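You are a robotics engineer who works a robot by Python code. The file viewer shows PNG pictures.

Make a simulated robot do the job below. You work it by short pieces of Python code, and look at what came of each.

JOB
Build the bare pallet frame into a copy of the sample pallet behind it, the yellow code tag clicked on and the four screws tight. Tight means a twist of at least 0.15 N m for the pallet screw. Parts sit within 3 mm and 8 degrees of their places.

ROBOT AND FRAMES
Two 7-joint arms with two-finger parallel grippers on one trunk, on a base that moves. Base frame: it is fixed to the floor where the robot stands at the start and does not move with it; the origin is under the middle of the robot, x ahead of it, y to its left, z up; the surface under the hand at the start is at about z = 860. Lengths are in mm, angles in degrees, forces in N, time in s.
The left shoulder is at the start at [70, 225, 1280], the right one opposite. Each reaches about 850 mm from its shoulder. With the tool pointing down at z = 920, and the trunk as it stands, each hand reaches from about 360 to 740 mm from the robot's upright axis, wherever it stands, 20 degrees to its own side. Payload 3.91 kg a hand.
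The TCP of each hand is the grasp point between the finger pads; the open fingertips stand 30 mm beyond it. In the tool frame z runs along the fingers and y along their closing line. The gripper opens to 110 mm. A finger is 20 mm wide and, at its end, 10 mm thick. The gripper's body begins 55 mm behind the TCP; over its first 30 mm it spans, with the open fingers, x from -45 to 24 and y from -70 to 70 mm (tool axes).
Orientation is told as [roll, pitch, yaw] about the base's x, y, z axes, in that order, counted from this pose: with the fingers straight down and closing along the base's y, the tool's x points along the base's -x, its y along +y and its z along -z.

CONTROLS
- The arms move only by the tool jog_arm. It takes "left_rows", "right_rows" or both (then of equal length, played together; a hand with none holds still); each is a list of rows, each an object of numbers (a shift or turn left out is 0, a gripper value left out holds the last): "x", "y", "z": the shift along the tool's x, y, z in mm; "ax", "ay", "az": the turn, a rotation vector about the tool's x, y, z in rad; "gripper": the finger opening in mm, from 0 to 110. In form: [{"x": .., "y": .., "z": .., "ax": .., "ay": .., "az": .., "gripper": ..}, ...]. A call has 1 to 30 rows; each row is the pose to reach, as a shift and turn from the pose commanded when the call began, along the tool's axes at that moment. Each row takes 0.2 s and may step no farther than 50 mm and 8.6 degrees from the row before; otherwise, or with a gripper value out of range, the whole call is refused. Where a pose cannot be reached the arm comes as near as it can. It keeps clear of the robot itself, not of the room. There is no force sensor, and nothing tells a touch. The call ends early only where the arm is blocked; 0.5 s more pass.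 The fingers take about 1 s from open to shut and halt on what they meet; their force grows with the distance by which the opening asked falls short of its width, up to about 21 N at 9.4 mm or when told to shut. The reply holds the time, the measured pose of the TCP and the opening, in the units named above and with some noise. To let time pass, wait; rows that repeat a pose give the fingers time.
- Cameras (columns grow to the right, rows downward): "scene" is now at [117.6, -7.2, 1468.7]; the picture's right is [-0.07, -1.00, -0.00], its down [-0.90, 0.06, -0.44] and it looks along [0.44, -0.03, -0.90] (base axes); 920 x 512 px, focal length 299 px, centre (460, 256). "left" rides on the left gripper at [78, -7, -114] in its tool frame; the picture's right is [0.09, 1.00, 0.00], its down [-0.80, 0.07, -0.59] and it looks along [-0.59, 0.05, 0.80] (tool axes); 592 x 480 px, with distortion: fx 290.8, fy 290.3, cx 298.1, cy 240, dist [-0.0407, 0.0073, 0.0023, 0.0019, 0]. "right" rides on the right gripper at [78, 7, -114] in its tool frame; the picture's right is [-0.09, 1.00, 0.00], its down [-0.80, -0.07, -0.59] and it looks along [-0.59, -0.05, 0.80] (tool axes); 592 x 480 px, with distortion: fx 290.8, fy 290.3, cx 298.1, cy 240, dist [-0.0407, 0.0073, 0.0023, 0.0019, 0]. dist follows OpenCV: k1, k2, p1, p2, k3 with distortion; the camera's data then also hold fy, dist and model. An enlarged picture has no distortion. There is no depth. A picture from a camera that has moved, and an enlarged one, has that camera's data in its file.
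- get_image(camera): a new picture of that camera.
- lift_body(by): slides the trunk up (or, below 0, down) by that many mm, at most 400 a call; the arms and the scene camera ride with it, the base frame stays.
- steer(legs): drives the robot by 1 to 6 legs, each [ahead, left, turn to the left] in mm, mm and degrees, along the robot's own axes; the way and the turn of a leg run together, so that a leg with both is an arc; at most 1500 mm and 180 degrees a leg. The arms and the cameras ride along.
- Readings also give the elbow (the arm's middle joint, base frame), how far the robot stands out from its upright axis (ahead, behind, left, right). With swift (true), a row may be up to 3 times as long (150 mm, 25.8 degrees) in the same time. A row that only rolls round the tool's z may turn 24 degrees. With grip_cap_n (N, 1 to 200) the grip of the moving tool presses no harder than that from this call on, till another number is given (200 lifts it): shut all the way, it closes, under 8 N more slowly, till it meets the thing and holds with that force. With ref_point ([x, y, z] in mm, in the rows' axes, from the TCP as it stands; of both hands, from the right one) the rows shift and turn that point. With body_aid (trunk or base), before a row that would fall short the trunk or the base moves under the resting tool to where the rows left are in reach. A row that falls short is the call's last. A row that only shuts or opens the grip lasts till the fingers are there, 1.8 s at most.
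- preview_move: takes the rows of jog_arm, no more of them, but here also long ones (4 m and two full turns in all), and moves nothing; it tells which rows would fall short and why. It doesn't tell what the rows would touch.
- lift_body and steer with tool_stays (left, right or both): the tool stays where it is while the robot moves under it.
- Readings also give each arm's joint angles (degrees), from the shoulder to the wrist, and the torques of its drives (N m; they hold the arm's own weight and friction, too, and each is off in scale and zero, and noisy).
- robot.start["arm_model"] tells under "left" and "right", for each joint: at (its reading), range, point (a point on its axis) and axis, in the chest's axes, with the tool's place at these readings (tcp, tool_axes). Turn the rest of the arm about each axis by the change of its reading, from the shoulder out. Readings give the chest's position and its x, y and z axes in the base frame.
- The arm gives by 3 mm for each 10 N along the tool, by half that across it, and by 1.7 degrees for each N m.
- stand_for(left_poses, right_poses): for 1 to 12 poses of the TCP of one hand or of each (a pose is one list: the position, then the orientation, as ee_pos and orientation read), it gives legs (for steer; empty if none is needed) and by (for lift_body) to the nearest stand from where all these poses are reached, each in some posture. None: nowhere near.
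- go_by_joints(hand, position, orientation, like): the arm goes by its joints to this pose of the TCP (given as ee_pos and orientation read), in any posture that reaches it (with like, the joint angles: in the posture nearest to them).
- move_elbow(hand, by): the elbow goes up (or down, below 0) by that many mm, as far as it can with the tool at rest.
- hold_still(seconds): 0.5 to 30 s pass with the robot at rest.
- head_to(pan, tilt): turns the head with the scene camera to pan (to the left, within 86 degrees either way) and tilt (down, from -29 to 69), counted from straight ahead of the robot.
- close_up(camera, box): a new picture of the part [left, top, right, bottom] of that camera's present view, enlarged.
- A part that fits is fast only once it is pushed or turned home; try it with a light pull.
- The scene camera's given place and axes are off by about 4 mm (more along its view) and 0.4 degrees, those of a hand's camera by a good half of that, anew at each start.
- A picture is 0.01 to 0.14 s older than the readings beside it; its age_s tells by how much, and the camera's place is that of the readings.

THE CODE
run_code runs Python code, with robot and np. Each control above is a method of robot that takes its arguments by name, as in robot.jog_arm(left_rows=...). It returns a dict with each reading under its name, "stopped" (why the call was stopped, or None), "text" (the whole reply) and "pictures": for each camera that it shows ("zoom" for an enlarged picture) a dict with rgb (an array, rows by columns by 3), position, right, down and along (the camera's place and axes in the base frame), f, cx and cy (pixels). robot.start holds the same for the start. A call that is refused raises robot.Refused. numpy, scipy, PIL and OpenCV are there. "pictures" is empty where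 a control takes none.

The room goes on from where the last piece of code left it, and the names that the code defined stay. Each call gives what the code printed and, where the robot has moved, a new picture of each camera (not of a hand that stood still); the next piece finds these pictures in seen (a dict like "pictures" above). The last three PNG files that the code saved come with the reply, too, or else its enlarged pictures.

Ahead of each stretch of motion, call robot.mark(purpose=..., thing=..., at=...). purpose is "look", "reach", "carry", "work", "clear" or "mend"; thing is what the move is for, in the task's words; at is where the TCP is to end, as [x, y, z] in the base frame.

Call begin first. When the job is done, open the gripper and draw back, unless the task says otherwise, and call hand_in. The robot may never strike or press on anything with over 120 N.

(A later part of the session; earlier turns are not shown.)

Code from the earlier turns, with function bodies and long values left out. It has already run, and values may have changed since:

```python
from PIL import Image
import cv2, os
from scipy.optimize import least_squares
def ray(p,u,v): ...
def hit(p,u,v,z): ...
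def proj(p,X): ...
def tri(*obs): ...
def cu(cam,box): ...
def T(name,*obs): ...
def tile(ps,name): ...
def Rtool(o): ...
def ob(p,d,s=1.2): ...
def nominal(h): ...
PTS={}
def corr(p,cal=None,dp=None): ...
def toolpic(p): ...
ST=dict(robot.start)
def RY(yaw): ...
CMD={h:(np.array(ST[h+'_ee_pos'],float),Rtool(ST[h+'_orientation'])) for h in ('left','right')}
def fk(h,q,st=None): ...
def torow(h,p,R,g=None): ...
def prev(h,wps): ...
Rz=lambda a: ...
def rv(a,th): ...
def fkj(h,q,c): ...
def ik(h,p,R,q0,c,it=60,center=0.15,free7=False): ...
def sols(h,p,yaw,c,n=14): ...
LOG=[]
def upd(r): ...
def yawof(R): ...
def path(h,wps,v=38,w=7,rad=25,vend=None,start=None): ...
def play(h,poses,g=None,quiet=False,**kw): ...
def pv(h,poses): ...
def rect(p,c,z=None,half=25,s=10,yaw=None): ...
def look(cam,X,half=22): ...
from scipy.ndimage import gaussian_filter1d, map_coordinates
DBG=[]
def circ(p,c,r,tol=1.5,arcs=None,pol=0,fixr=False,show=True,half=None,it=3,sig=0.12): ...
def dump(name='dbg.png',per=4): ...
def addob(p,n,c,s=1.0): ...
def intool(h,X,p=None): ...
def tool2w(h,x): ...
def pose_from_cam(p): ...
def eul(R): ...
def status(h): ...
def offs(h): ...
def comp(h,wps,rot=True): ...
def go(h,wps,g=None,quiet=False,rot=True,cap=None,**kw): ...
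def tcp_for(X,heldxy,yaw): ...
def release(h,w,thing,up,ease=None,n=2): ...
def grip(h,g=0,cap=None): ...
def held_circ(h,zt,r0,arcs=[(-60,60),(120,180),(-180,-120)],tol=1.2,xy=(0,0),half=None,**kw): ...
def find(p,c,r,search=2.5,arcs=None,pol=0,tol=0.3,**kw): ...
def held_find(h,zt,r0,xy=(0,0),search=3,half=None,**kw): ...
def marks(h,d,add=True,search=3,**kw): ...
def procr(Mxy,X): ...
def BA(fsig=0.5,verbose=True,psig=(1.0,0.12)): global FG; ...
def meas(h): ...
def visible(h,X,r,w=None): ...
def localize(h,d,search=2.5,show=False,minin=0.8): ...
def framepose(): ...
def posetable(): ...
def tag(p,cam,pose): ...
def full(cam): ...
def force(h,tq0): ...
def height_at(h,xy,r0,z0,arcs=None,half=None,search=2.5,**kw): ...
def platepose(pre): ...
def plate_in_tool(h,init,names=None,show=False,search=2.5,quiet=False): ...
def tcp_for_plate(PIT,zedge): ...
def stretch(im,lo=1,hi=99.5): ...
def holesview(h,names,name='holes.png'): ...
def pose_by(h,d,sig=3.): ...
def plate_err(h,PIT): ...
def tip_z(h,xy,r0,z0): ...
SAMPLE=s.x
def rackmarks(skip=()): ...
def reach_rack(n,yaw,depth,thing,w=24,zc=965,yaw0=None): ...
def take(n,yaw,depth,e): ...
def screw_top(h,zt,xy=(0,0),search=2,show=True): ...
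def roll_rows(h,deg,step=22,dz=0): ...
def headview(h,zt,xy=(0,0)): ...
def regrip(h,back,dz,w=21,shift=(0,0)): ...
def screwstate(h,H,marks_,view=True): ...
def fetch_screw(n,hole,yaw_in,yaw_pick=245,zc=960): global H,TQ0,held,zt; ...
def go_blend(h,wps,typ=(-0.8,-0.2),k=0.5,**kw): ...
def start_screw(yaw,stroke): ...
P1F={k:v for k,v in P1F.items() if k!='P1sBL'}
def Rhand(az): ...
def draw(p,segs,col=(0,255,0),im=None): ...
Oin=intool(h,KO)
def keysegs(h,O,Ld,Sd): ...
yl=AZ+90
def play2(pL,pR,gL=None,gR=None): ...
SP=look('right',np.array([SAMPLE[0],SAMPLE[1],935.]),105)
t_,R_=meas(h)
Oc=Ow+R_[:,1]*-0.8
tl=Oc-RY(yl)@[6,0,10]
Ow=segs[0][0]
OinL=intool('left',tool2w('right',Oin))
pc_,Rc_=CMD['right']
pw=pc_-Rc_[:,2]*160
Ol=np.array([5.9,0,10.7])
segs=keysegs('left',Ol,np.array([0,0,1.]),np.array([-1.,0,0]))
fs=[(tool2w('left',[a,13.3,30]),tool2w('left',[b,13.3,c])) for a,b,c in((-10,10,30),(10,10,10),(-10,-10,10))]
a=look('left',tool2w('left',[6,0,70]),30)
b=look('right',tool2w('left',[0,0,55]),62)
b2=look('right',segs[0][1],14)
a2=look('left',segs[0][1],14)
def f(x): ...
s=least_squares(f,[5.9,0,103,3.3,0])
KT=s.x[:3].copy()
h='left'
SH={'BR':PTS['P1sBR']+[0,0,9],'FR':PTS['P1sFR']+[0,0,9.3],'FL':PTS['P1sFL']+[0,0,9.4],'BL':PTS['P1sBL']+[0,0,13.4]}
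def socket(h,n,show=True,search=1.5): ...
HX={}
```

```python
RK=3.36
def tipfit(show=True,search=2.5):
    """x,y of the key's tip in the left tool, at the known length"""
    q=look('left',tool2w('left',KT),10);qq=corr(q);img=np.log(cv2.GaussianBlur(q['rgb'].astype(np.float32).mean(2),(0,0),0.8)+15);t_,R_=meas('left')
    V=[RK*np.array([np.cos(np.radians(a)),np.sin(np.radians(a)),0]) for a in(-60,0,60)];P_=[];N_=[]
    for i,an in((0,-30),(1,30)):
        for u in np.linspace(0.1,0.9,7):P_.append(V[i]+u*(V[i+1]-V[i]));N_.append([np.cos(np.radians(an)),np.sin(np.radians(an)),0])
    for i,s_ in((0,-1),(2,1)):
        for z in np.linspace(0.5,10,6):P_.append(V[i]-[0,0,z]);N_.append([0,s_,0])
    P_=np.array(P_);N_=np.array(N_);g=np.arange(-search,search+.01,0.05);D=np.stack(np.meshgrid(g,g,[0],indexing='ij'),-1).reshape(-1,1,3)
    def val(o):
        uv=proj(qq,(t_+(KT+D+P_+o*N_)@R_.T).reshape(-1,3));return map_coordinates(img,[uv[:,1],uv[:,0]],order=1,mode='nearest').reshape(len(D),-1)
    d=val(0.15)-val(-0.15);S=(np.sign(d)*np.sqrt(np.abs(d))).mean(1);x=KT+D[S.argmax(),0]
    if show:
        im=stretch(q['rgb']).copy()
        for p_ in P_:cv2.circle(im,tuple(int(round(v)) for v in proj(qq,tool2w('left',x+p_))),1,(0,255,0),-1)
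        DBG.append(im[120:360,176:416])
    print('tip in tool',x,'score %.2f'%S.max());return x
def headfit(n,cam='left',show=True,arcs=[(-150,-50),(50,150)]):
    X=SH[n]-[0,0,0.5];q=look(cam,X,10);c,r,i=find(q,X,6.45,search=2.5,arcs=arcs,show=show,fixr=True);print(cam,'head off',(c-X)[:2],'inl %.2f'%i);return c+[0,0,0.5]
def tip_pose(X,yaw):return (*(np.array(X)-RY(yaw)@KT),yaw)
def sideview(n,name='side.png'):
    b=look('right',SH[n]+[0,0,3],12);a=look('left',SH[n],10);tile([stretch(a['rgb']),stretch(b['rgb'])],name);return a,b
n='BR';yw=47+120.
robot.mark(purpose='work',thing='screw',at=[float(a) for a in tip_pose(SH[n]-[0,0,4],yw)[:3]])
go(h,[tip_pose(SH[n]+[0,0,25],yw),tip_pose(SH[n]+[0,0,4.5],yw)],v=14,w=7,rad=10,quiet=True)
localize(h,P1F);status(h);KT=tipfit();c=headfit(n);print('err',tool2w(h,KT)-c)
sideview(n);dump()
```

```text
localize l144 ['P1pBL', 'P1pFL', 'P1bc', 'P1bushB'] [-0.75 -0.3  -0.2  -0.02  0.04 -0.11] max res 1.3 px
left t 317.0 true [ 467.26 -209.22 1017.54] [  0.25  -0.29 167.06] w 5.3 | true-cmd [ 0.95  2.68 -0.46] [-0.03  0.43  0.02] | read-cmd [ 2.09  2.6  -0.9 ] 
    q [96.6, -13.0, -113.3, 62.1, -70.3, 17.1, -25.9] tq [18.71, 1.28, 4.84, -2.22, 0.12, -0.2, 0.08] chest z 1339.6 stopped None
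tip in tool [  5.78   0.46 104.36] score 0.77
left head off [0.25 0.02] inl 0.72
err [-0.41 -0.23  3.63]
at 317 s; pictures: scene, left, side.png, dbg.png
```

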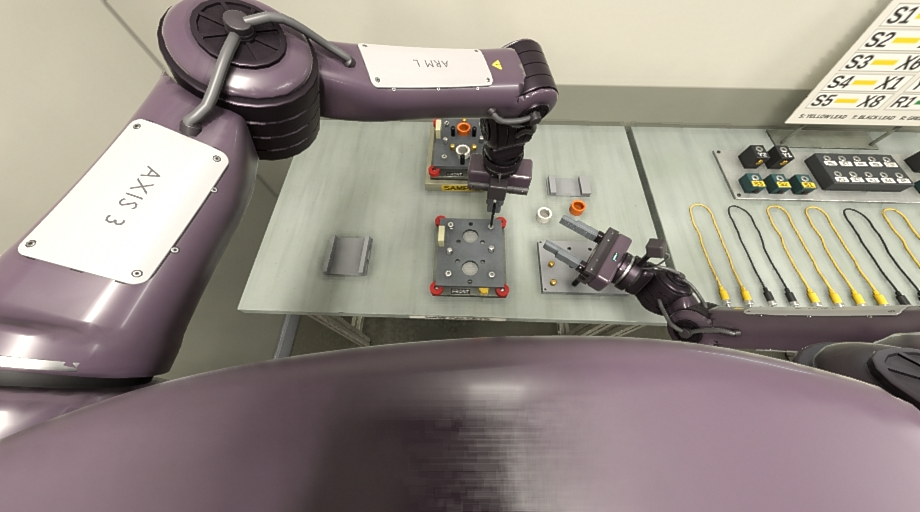

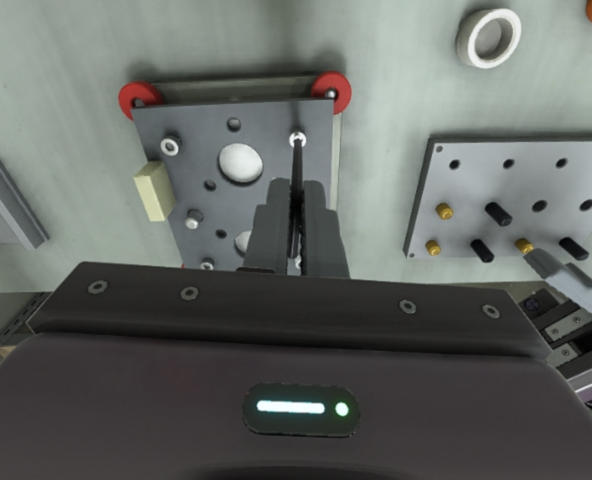

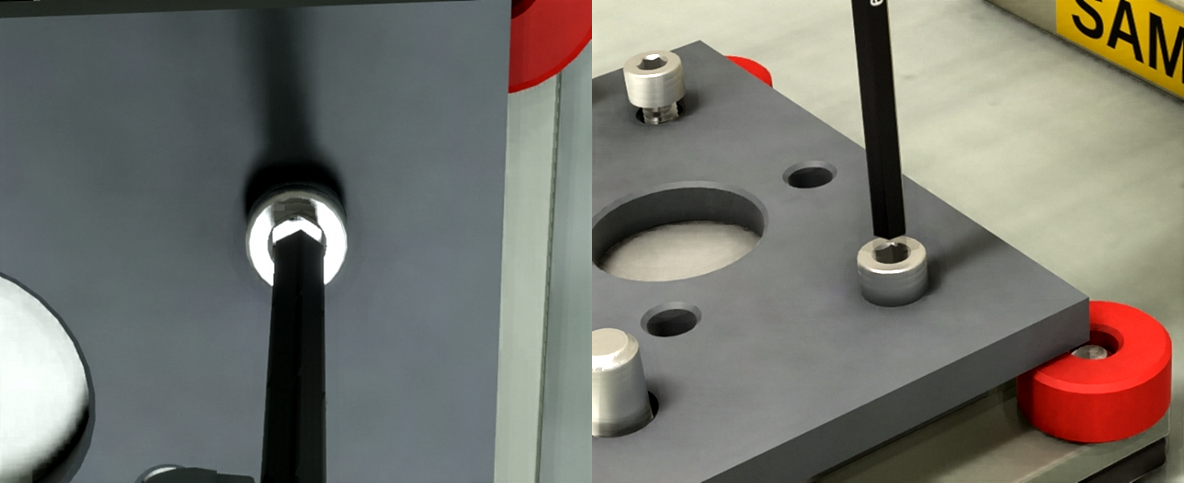

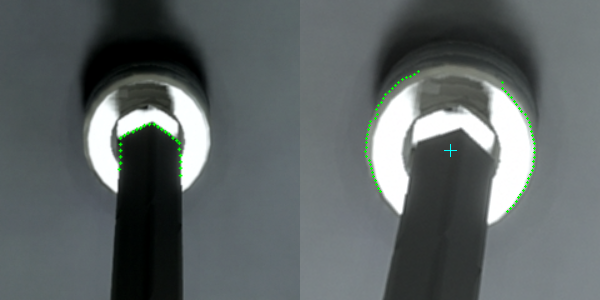

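```python
TQ0=np.array(ST['left_joint torques'])
def keystate(n,c):
    localize(h,P1F);t_,R_=meas(h);e=tool2w(h,KT)-c
    print('  t %.1f yaw %.1f J7 %.0f tq7 %.2f w %.1f tip-head'%(ST['time_s'],yawof(R_)%360,ST[h+'_joint angles'][6],ST[h+'_joint torques'][6],ST[h+'_width']),e,'true-cmd',offs(h)[0],'F',force(h,TQ0));return e
go(h,[tip_pose(c+[0,0,1.2],yw),tip_pose(c-[0,0,4.5],yw)],v=2.2,rad=0.5,quiet=True)
e=keystate(n,c);sideview(n)
```

```text
localize l145 ['P1pBL', 'P1pFL', 'P1bc', 'P1bushB'] [-0.96 -0.06 -0.1  -0.01  0.05 -0.1 ] max res 1.3 px
  t 318.3 yaw 167.1 J7 -26 tq7 0.09 w 5.3 tip-head [ 1.08 -0.6  -1.29] true-cmd [1.42 2.59 2.71] F [-0.19  0.92  8.06]
at 318 s; pictures: scene, right, left, side.png
```

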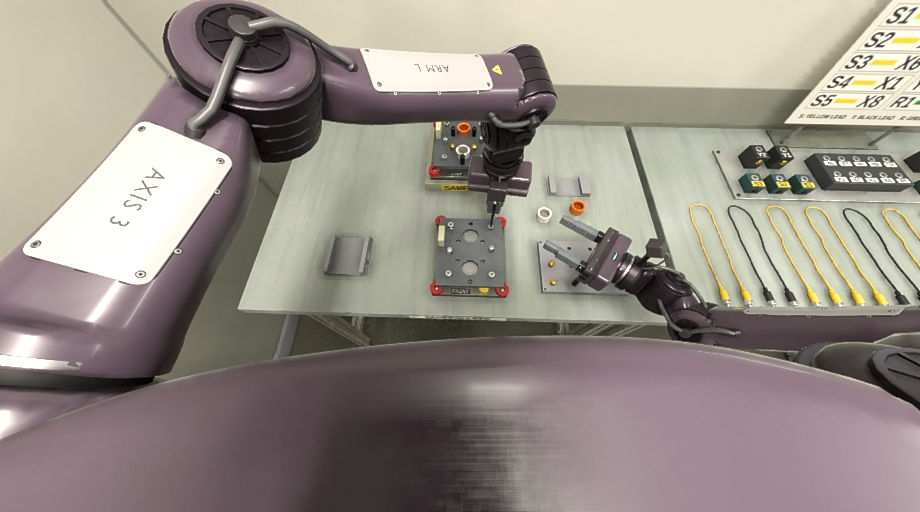

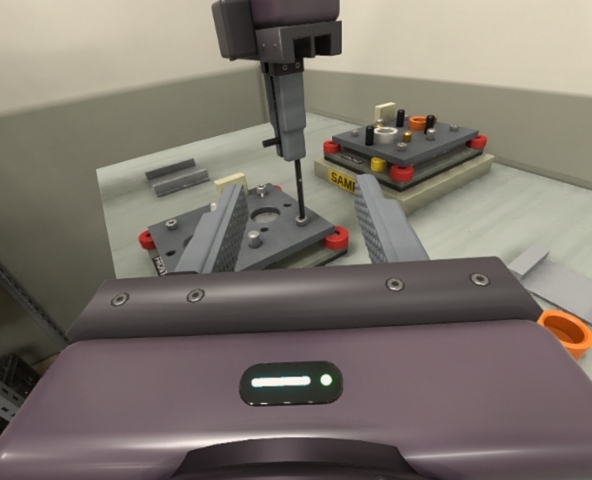

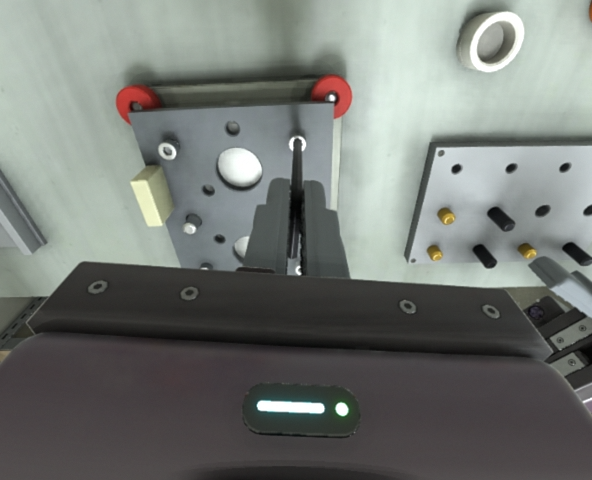

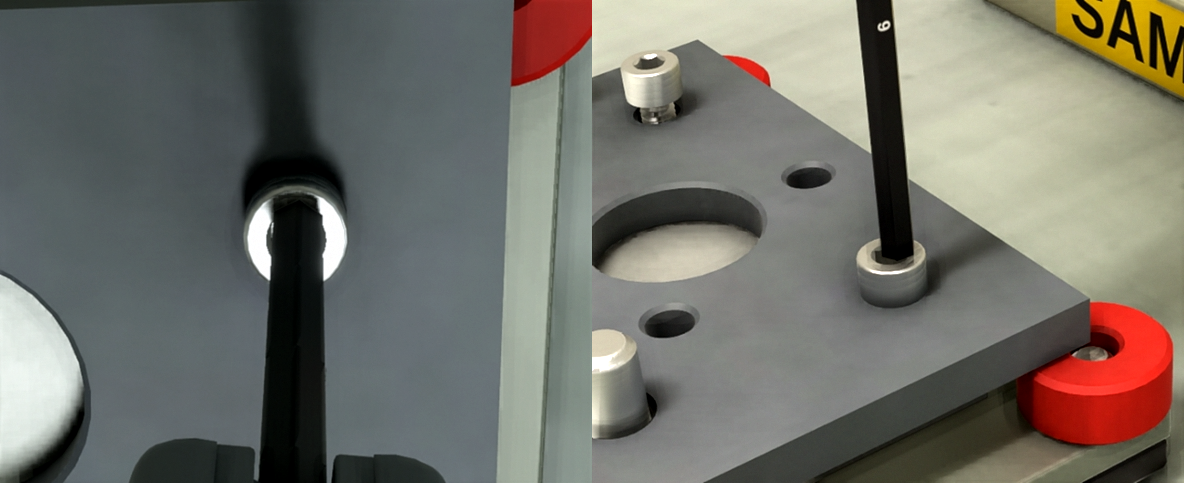

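```python
KT=tipfit();c2=headfit(n);e=tool2w(h,KT)-c2;print(e);ztouch=tool2w(h,KT)[2]
pc_,Rc_=CMD[h];d=-np.r_[e[:2],0]*1.15
play(h,[(pc_+[0,0,2.2]+d*0.3,Rc_),(pc_+[0,0,2.2]+d*0.7,Rc_),(pc_+[0,0,2.0]+d,Rc_),(pc_+[0,0,1.0]+d,Rc_)],quiet=True)
e=keystate(n,c);sideview(n);dump()
```

```text
tip in tool [  7.18   0.11 104.36] score 0.54
left head off [ 0.21 -0.01] inl 0.75
[ 2.56 -0.54 -1.28]
localize l146 ['P1pBL', 'P1pFL', 'P1bc', 'P1bushB'] [-0.92  0.16 -0.72 -0.01  0.02 -0.17] max res 1.9 px
  t 319.7 yaw 167.2 J7 -25 tq7 0.09 w 5.3 tip-head [-0.09  0.13 -3.53] true-cmd [ 1.73  2.59 -0.54] F [1.95 0.24 1.02]
at 320 s; pictures: scene, right, side.png, dbg.png
```

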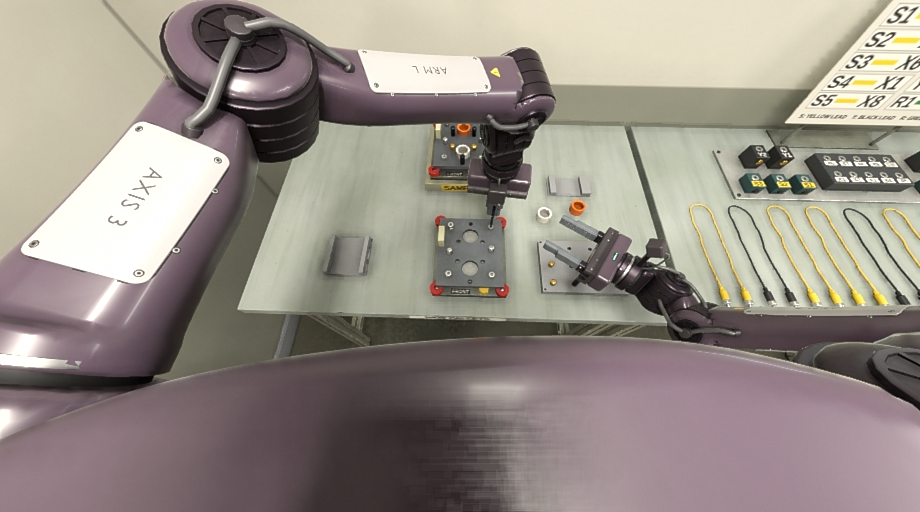

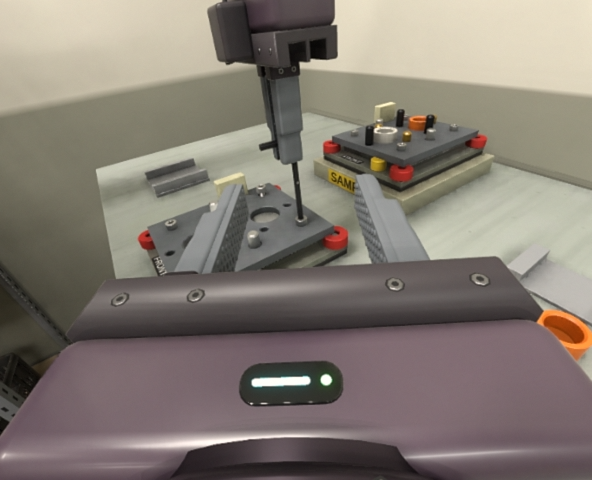

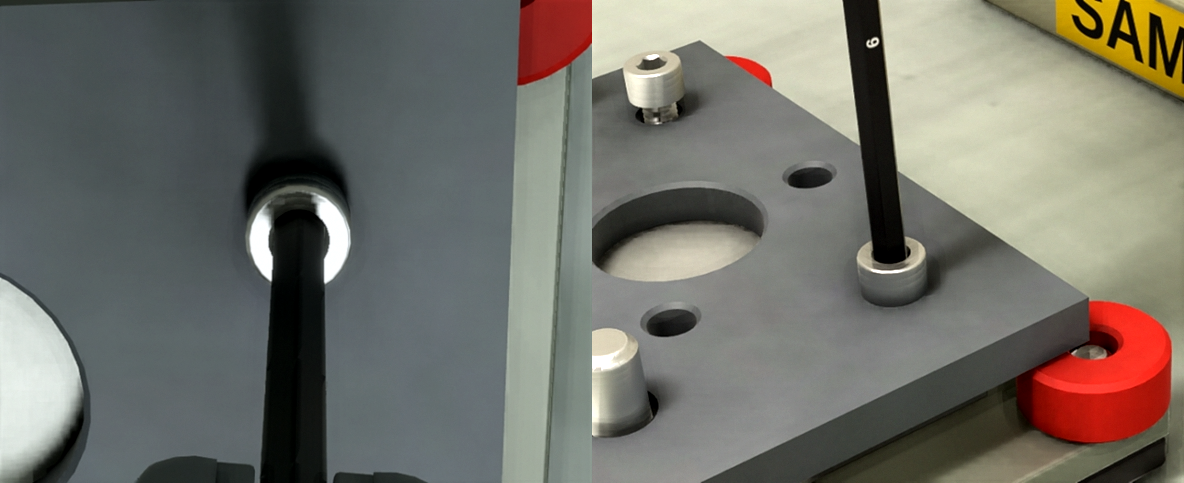

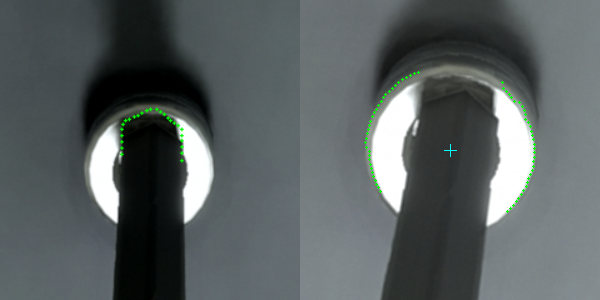

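```python
def turn_rows(h,c,deg,step=8.,dz=0.,ease=False):
    """clockwise (from above) about the upright axis through the true point c"""
    pc_,Rc_=CMD[h];cc=np.array(c)-offs(h)[0];n=max(1,int(np.ceil(abs(deg)/step)))
    w=np.ones(n)
    if ease and n>=4:w=np.r_[0.5,np.ones(n-1),0.5]
    return [(np.r_[(cc+Rz(-deg*a)@(pc_-cc))[:2],pc_[2]+dz*a],Rz(-deg*a)@Rc_) for a in np.cumsum(w)/w.sum()]
pc_,Rc_=CMD[h];play(h,[(pc_+[0.4,0,-1.2],Rc_),(pc_+[0.7,0,-2.4],Rc_)],quiet=True);e=keystate(n,c)
def tighten(n,c,step,maxn,lim=0.24):
    for k in range(maxn):
        play(h,turn_rows(h,c,step),quiet=True);e=keystate(n,c)
        if abs(ST['left_joint torques'][6])>lim or ST['left_width']>6.3:return True
    return False
print(tighten(n,c,8,3))
sideview(n);a=look('left',tool2w(h,[0,0,20]),22);Image.fromarray(stretch(a['rgb'])).save('g.png')
```

```text
localize l147 ['P1pBL', 'P1bc', 'P1bushB'] [-0.42 -0.6  -0.39 -0.04  0.01 -0.03] max res 1.0 px
  t 320.2 yaw 167.0 J7 -25 tq7 -0.02 w 5.3 tip-head [-0.3   0.13 -5.9 ] true-cmd [ 1.12  2.83 -0.49] F [-0.43  1.09  2.6 ]
localize l148 ['P1pBL', 'P1bc'] [-0.63 -0.1  -0.41 -0.02  0.02 -0.03] max res 0.9 px
  t 320.8 yaw 159.6 J7 -32 tq7 -0.30 w 5.4 tip-head [-0.03  0.56 -5.64] true-cmd [ 1.64  2.47 -0.19] F [-0.42 -1.14  1.47]
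True
at 321 s; pictures: scene, right, left, side.png, g.png
```

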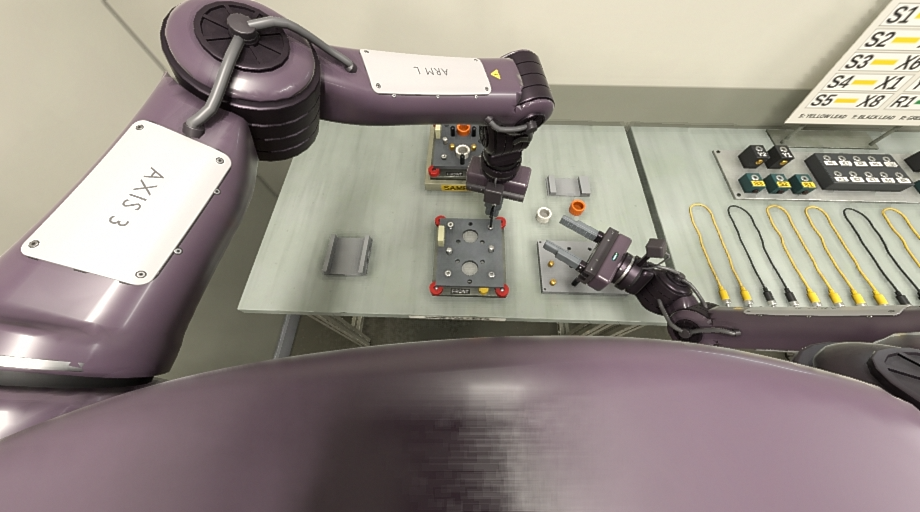

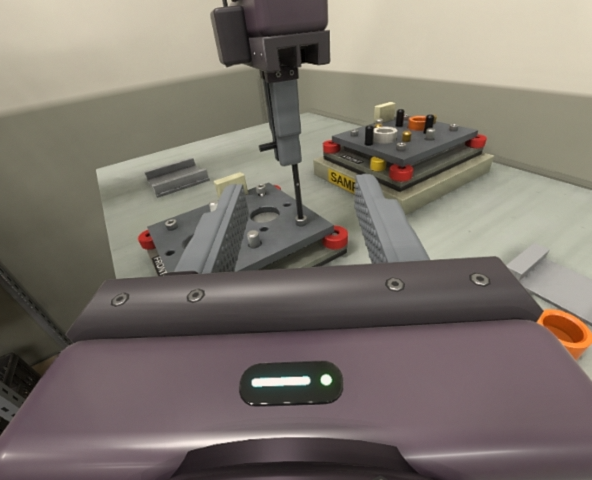

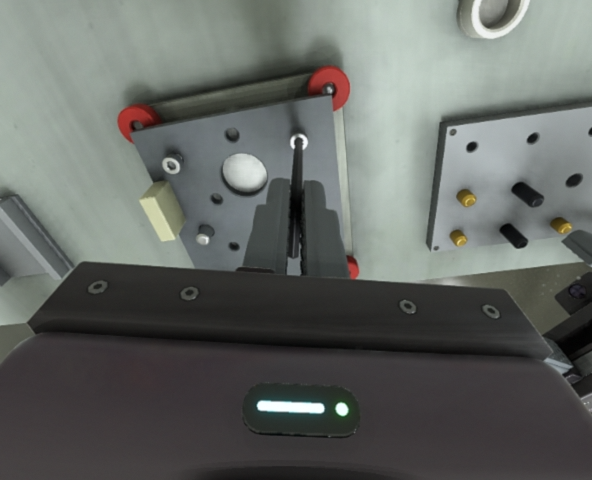

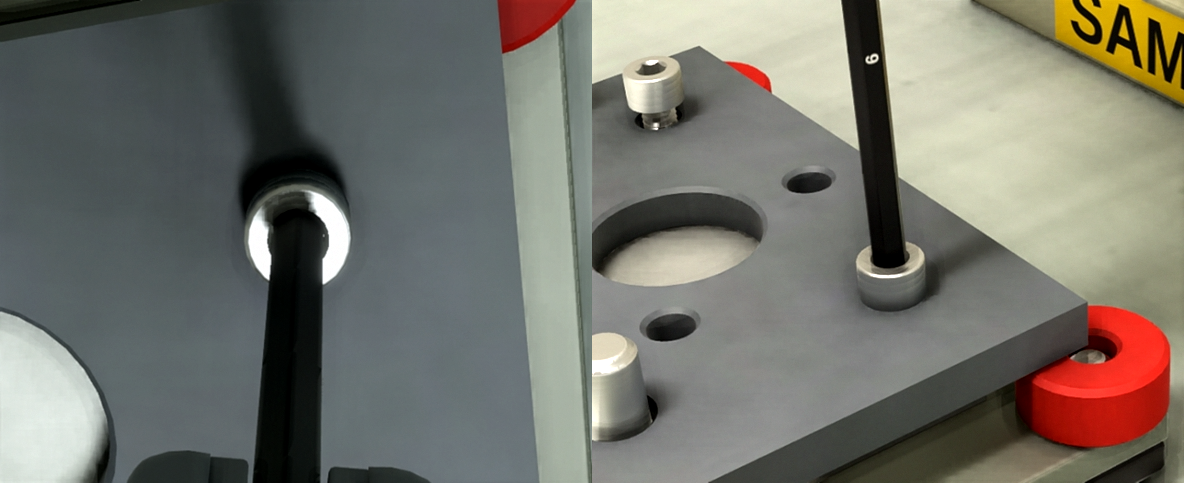

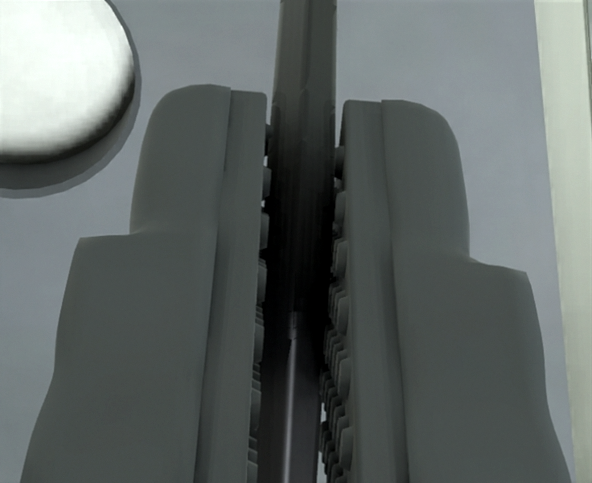

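```python
play(h,turn_rows(h,c,3),quiet=True);e=keystate(n,c)
a=look('left',tool2w(h,[0,0,20]),22);Image.fromarray(stretch(a['rgb'])).save('g.png')
print('free J7 torque, left: mean %.3f sd %.3f'%(np.mean([l['left_joint torques'][6] for l in LOG[70:144]]),np.std([l['left_joint torques'][6] for l in LOG[70:144]])))
```

```text
localize l149 ['P1pBL', 'P1bc'] [-0.56 -0.41 -0.54 -0.04  0.01  0.  ] max res 0.8 px
  t 321.2 yaw 156.5 J7 -35 tq7 -0.36 w 5.7 tip-head [ 0.03  0.65 -5.88] true-cmd [ 0.97  2.48 -0.48] F [-0.28 -0.44  2.58]
free J7 torque, left: mean 0.015 sd 0.032
at 321 s; pictures: scene, right, left, g.png
```

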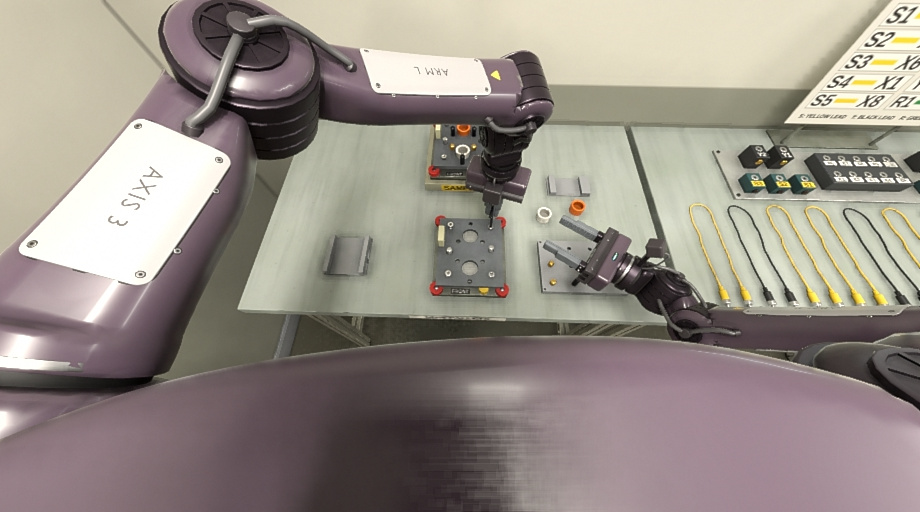

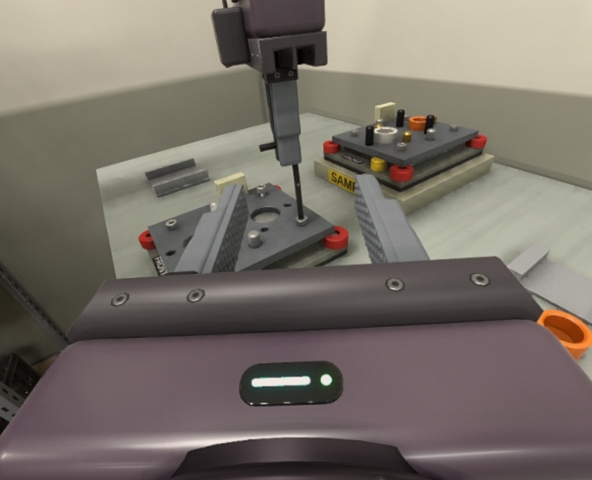

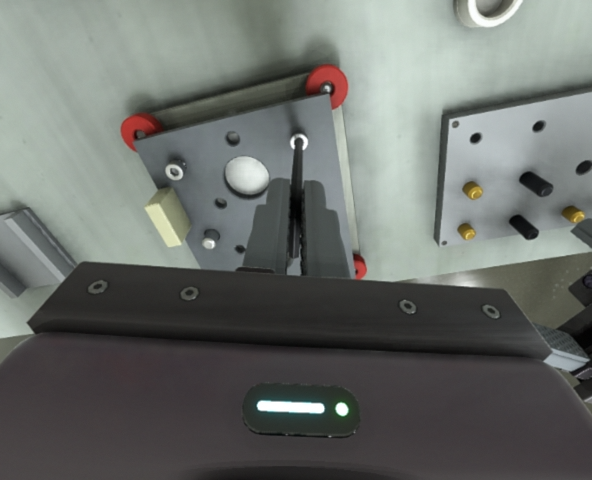

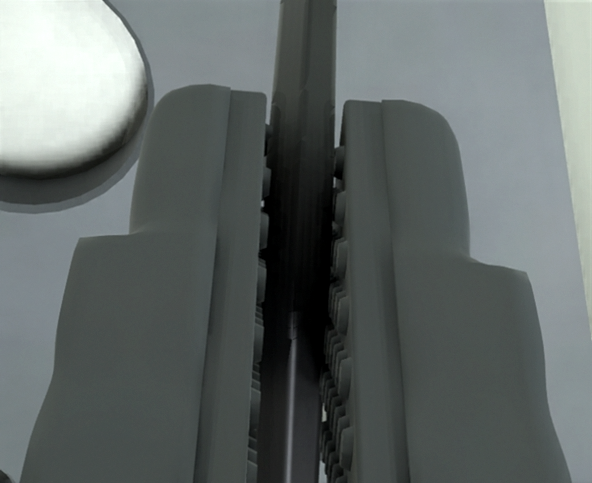

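```python
TIGHT={'BR':(0.30,0.36)}
def key_out_to(c,n2,yw2,back=4,over=26,hover=4.0):
    rows=turn_rows(h,c,-back);d,dR=offs(h);p1,R1=rows[-1]
    X=SH[n2];tp_=tip_pose(X+[0,0,hover],yw2);robot.mark(purpose='work',thing='screw',at=[float(a) for a in tip_pose(X-[0,0,4],yw2)[:3]])
    zt_=max(p1[2]+4.5,tp_[2]-d[2])+over
    ps=path(h,[(p1[0],p1[1],p1[2]+11,R1),(p1[0],p1[1],zt_,R1),(tp_[0]-d[0],tp_[1]-d[1],zt_,RY(yw2)),(tp_[0]-d[0],tp_[1]-d[1],tp_[2]-d[2],RY(yw2))],v=18,w=8,rad=9,start=(p1,R1))
    play(h,rows+ps,quiet=True)
def aim(n):
    global KT
    localize(h,P1F);KT=tipfit();c=headfit(n);e=tool2w(h,KT)-c;print('err',e,'yaw',yawof(meas(h)[1])%360);return c,e
KT[2]=104.0
for k in SH:SH[k][2]-=0.3
key_out_to(c,'FR',280.);n='FR';status(h)
c,e=aim(n);sideview(n);dump()
```

```text
left t 325.9 true [ 350.01 -205.   1018.28] [  0.12  -0.09 -79.93] w 5.3 | true-cmd [0.79 2.24 0.27] [-0.07 -0.14  0.07] | read-cmd [ 0.48  2.04 -0.71] 
    q [99.8, -7.6, -109.8, 91.4, -68.6, 8.9, 109.2] tq [15.8, 1.86, 5.76, -1.15, 0.07, -0.15, 0.02] chest z 1338.7 stopped None
localize l150 ['P1pBR', 'P1pBL', 'P1bc', 'P1bushB', 'P1bushF'] [-0.04  0.19 -0.42  0.02  0.01 -0.19] max res 1.4 px
tip in tool [  7.28   0.51 104.  ] score 0.53
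left head off [ 0.3  -0.22] inl 0.81
err [-0.15  0.22  4.3 ] yaw 279.8790688917504
at 326 s; pictures: scene, left, side.png, dbg.png
```

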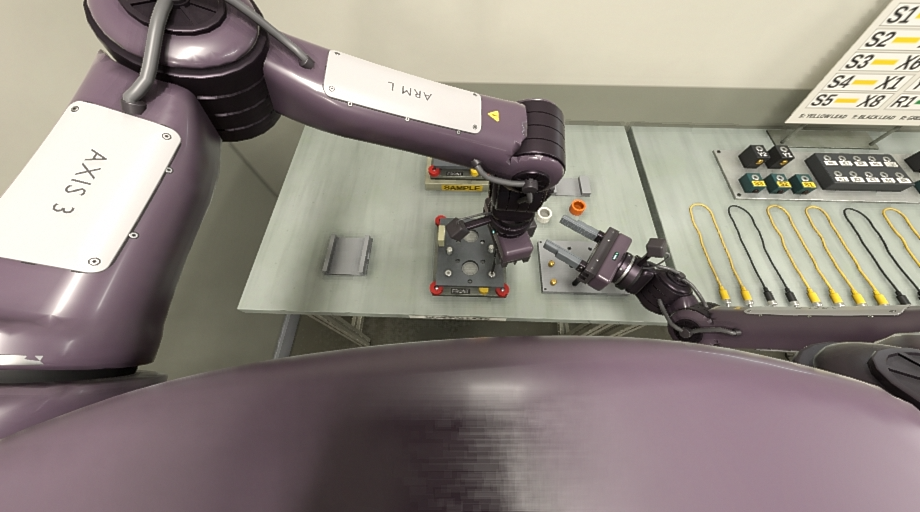

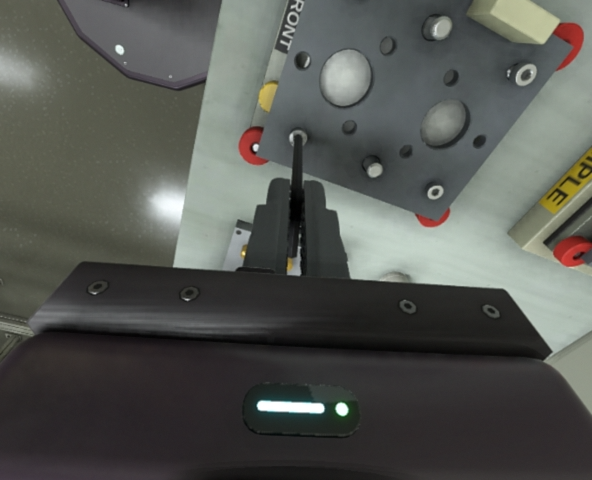

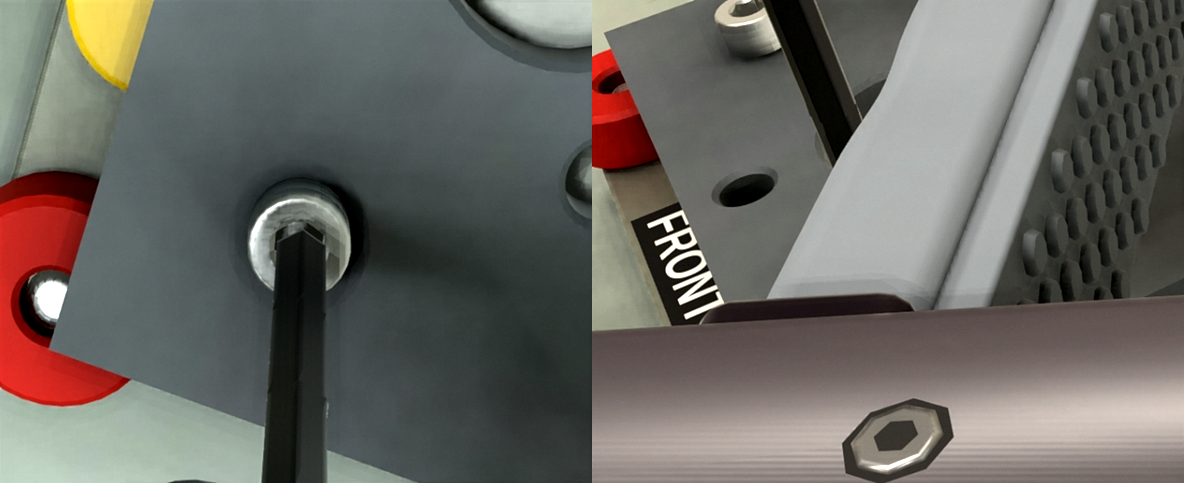

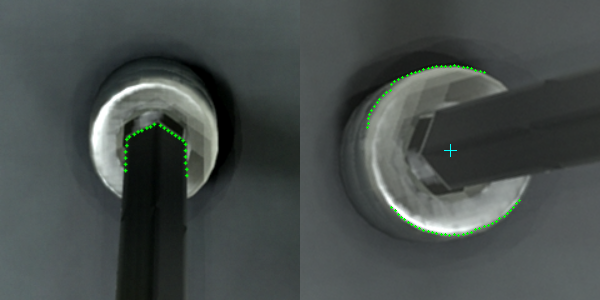

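```python
def sink(n,c,e,depth=3.0):
    global TQ0
    TQ0=np.array(ST['left_joint torques']);pc_,Rc_=CMD[h];d=-np.r_[e[:2],0]*0.8;dz=e[2]+depth
    zs=np.linspace(0,dz,max(3,int(np.ceil(dz/2.2)))+1)[1:]
    o0=offs(h)[0][2];play(h,[(pc_+d-[0,0,z],Rc_) for z in zs],quiet=True);e=keystate(n,c);print('  held up by %.2f'%(offs(h)[0][2]-o0));return e
e=sink(n,c,e,3.2);sideview(n)
```

```text
localize l151 ['P1pBR', 'P1pFR', 'P1pBL', 'P1bc', 'P1bushF'] [-0.08 -0.52 -0.42 -0.02  0.01 -0.21] max res 0.9 px
  t 326.9 yaw 279.9 J7 109 tq7 -0.08 w 5.3 tip-head [ 0.69  0.27 -1.24] true-cmd [1.08 2.48 1.77] F [-0.37  2.72  9.93]
  held up by 1.95
at 327 s; pictures: scene, right, left, side.png
```

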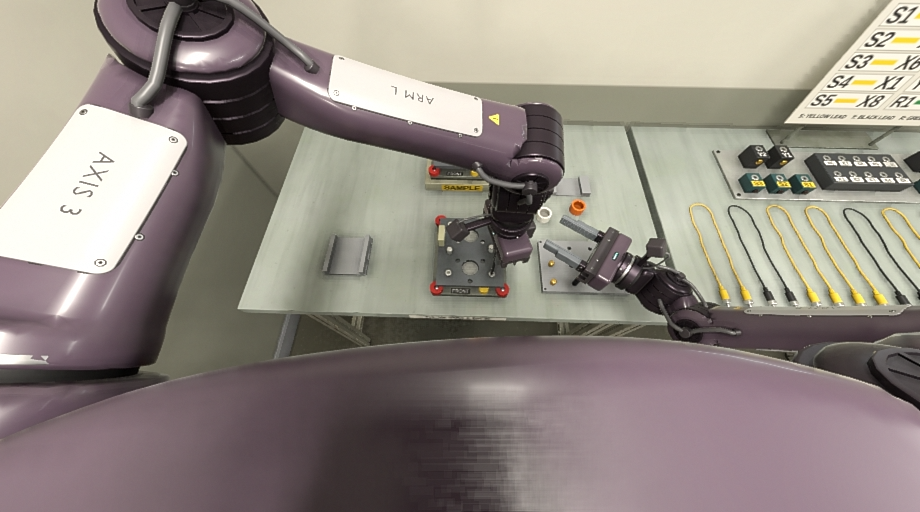

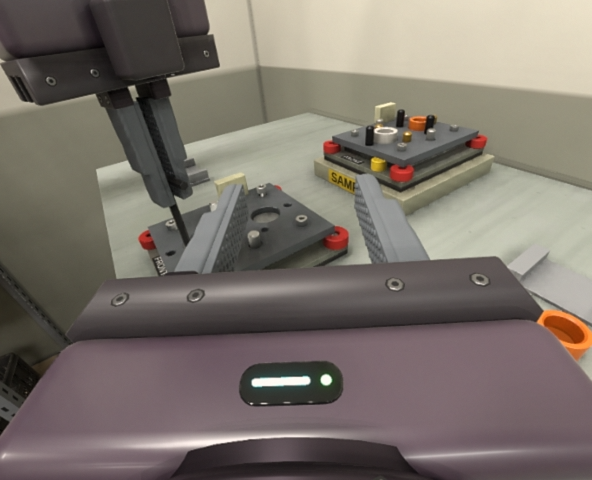

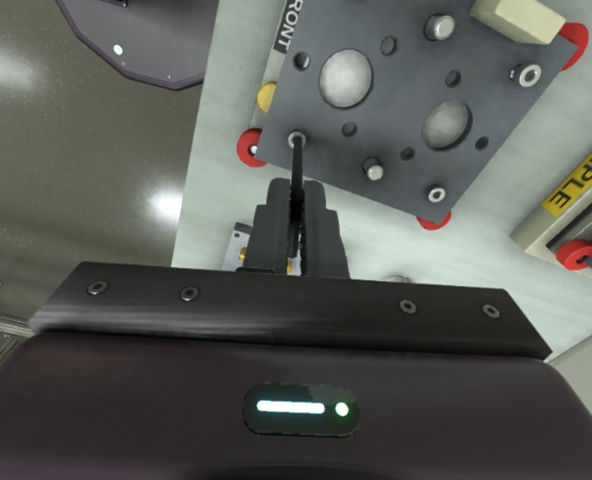

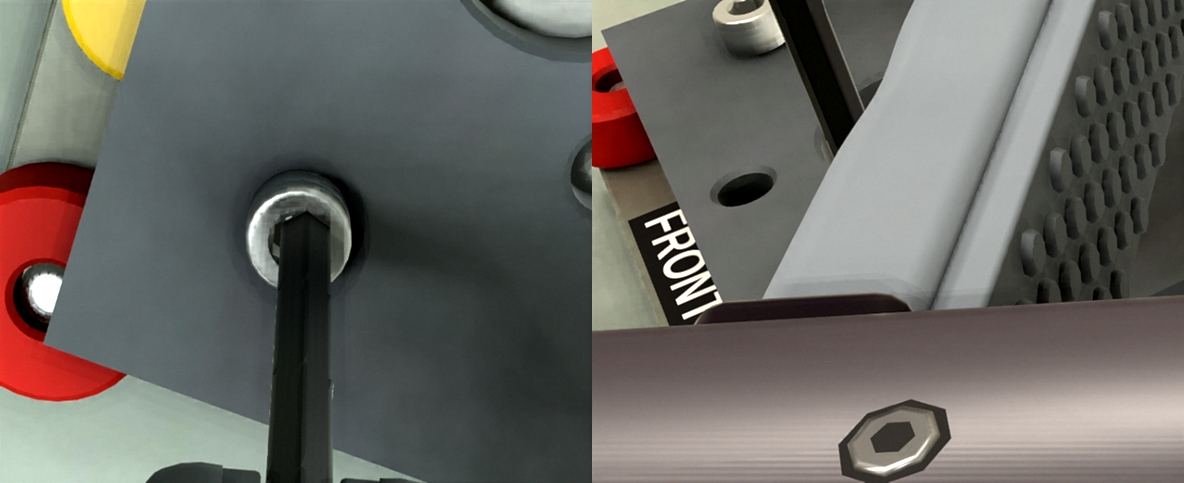

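```python
def slide_in(n,c,e,ease=1.5):
    pc_,Rc_=CMD[h];d=-np.r_[e[:2],0]*1.25
    play(h,[(pc_+[0,0,ease]+d*0.5,Rc_),(pc_+[0,0,ease]+d,Rc_),(pc_+[0,0,0]+d,Rc_)],quiet=True);return keystate(n,c)
e=slide_in(n,c,e);sideview(n)
```

```text
localize l152 ['P1pBR', 'P1pFR', 'P1pBL', 'P1bc', 'P1bushF'] [-0.56 -0.34 -0.3  -0.01  0.02 -0.22] max res 0.9 px
  t 327.8 yaw 279.9 J7 109 tq7 0.09 w 5.3 tip-head [ 0.06 -0.39 -4.11] true-cmd [ 1.1   2.59 -1.07] F [1.93 0.31 0.8 ]
at 328 s; pictures: scene, right, side.png
```

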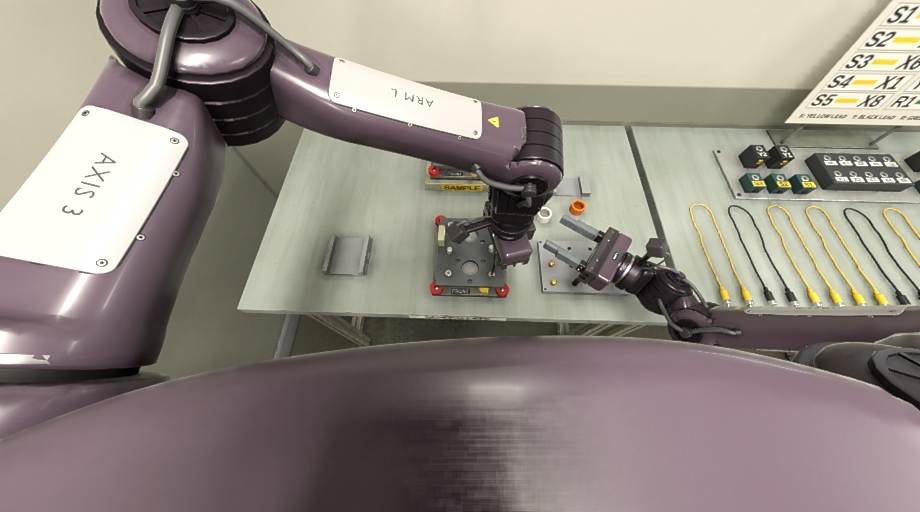

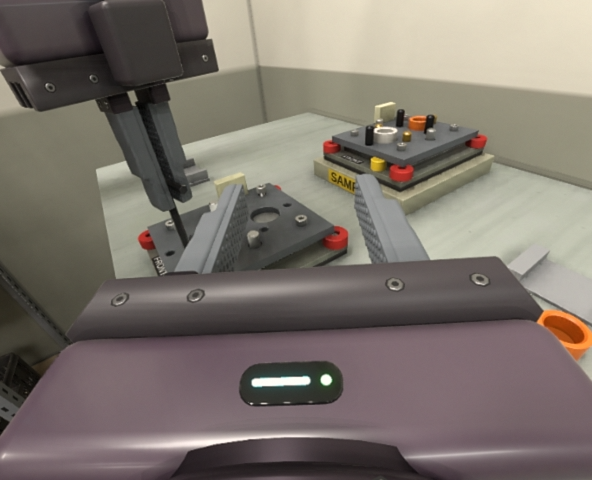

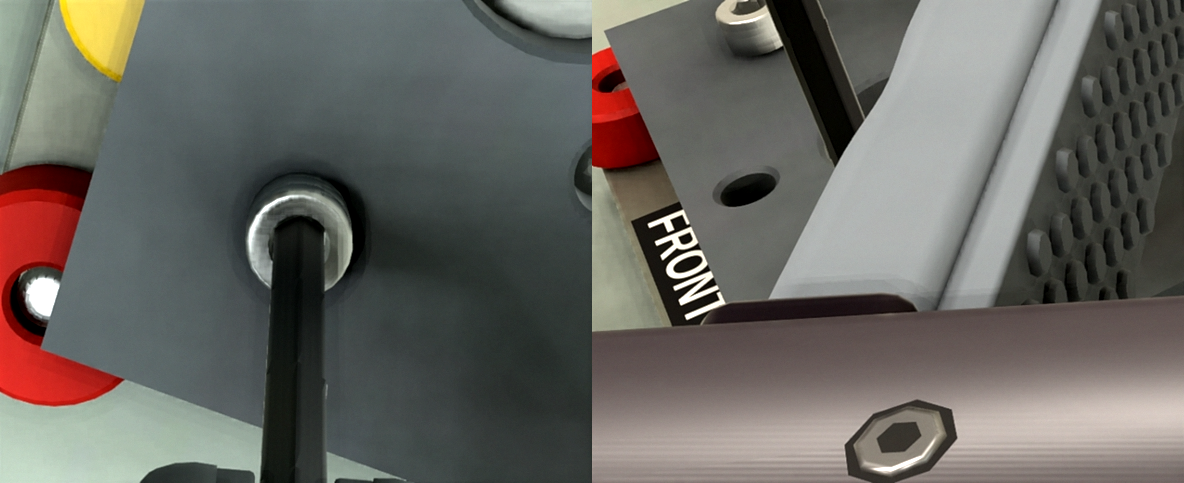

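```python
import inspect
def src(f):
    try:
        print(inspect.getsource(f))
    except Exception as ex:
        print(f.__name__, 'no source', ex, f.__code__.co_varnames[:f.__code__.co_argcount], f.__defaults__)
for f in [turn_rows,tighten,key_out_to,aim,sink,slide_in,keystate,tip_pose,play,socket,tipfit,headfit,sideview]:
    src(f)
print(h,n,c,KT)
print({k:np.round(v,2) for k,v in SH.items()})
print(TIGHT if 'TIGHT' in globals() else None)
```

```text
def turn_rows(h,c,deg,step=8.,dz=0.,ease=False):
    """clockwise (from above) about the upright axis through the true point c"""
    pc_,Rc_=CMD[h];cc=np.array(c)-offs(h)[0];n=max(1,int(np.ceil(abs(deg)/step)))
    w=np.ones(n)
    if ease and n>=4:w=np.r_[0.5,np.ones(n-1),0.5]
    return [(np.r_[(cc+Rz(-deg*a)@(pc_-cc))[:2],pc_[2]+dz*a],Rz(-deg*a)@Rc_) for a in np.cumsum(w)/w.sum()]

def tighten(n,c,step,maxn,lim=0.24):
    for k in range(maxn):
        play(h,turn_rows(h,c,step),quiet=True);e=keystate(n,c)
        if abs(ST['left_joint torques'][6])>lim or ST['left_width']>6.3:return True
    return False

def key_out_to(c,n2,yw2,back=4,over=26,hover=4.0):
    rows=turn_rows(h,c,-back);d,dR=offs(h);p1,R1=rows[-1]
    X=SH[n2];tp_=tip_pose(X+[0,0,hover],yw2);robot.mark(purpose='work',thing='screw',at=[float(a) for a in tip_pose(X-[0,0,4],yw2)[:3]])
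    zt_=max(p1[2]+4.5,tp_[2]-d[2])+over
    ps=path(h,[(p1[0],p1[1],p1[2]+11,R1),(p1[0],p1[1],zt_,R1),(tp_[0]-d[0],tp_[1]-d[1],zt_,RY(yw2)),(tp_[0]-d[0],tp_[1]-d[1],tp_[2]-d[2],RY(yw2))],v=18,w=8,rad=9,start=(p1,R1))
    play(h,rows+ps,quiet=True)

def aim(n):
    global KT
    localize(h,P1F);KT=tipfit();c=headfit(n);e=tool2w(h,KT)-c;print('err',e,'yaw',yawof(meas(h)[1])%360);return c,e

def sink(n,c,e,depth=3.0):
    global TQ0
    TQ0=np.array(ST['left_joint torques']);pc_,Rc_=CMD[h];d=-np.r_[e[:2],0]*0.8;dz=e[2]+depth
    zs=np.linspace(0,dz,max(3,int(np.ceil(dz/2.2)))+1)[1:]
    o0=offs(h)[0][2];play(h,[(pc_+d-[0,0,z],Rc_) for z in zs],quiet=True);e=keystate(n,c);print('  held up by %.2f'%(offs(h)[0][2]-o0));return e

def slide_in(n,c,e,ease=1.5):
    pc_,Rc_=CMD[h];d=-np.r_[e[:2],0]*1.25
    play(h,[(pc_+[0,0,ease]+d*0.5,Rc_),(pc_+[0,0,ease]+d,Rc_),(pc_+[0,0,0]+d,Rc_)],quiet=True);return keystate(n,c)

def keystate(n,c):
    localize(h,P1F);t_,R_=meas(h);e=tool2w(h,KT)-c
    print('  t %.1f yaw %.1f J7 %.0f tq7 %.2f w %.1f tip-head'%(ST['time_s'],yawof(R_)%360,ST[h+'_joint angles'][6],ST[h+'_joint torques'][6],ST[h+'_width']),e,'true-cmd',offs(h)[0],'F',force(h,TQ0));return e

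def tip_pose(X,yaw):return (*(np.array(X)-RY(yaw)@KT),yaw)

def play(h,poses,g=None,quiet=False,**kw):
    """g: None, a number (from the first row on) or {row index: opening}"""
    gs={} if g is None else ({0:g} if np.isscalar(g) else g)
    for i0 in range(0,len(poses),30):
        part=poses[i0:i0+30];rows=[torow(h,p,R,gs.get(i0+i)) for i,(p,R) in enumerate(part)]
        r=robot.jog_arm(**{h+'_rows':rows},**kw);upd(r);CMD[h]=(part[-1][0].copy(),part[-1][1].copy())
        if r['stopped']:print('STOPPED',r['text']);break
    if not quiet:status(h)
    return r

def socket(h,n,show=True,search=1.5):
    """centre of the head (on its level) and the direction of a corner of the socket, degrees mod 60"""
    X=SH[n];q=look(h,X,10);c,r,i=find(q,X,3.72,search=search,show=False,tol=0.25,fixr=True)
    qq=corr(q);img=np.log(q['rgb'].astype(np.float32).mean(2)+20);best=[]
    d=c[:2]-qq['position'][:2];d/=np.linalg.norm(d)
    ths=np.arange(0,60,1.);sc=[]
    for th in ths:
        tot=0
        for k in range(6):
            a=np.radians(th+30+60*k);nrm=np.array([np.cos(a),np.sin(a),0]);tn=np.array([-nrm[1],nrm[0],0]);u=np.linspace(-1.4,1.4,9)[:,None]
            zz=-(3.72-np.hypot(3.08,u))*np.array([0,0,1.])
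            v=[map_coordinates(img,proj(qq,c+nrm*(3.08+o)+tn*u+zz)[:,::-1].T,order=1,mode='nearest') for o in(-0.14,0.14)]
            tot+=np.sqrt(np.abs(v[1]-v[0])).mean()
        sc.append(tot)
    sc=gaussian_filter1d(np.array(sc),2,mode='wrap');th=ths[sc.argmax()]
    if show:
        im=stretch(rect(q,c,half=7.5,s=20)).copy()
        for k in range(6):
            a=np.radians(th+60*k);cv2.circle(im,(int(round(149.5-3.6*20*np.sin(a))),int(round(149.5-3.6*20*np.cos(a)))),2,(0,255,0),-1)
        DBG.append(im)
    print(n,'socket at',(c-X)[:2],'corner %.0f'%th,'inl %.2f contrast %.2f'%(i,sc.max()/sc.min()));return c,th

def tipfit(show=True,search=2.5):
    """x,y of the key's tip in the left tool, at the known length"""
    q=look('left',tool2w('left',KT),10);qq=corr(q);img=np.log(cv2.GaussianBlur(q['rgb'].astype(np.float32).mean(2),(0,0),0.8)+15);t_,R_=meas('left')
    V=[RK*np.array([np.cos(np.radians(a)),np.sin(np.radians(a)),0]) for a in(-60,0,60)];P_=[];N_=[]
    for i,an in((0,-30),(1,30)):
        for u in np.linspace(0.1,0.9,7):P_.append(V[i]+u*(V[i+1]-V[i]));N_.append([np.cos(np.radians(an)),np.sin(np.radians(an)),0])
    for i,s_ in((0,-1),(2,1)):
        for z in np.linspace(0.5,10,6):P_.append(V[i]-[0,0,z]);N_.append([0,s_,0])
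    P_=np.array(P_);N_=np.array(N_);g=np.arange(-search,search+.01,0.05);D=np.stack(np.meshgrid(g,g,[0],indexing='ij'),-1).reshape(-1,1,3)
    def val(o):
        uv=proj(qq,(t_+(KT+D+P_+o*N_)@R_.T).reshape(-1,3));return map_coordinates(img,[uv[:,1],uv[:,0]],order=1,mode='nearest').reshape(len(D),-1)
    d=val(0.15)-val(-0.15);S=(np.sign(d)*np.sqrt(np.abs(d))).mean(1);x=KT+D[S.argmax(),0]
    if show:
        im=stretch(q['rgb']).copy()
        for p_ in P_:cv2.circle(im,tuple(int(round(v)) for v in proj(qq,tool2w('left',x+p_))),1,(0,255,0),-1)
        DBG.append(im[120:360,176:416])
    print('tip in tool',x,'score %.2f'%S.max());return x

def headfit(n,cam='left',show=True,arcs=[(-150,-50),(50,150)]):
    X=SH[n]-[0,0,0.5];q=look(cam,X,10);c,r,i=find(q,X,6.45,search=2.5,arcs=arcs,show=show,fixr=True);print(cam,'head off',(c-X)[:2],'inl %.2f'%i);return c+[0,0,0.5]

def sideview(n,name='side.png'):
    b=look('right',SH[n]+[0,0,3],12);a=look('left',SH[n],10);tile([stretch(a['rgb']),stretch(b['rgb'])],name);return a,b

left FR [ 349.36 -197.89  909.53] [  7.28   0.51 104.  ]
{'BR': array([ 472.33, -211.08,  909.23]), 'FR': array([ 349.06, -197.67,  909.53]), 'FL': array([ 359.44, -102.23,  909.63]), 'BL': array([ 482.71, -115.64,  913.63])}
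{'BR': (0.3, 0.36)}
at 328 s; pictures: none, as the robot has not moved
```

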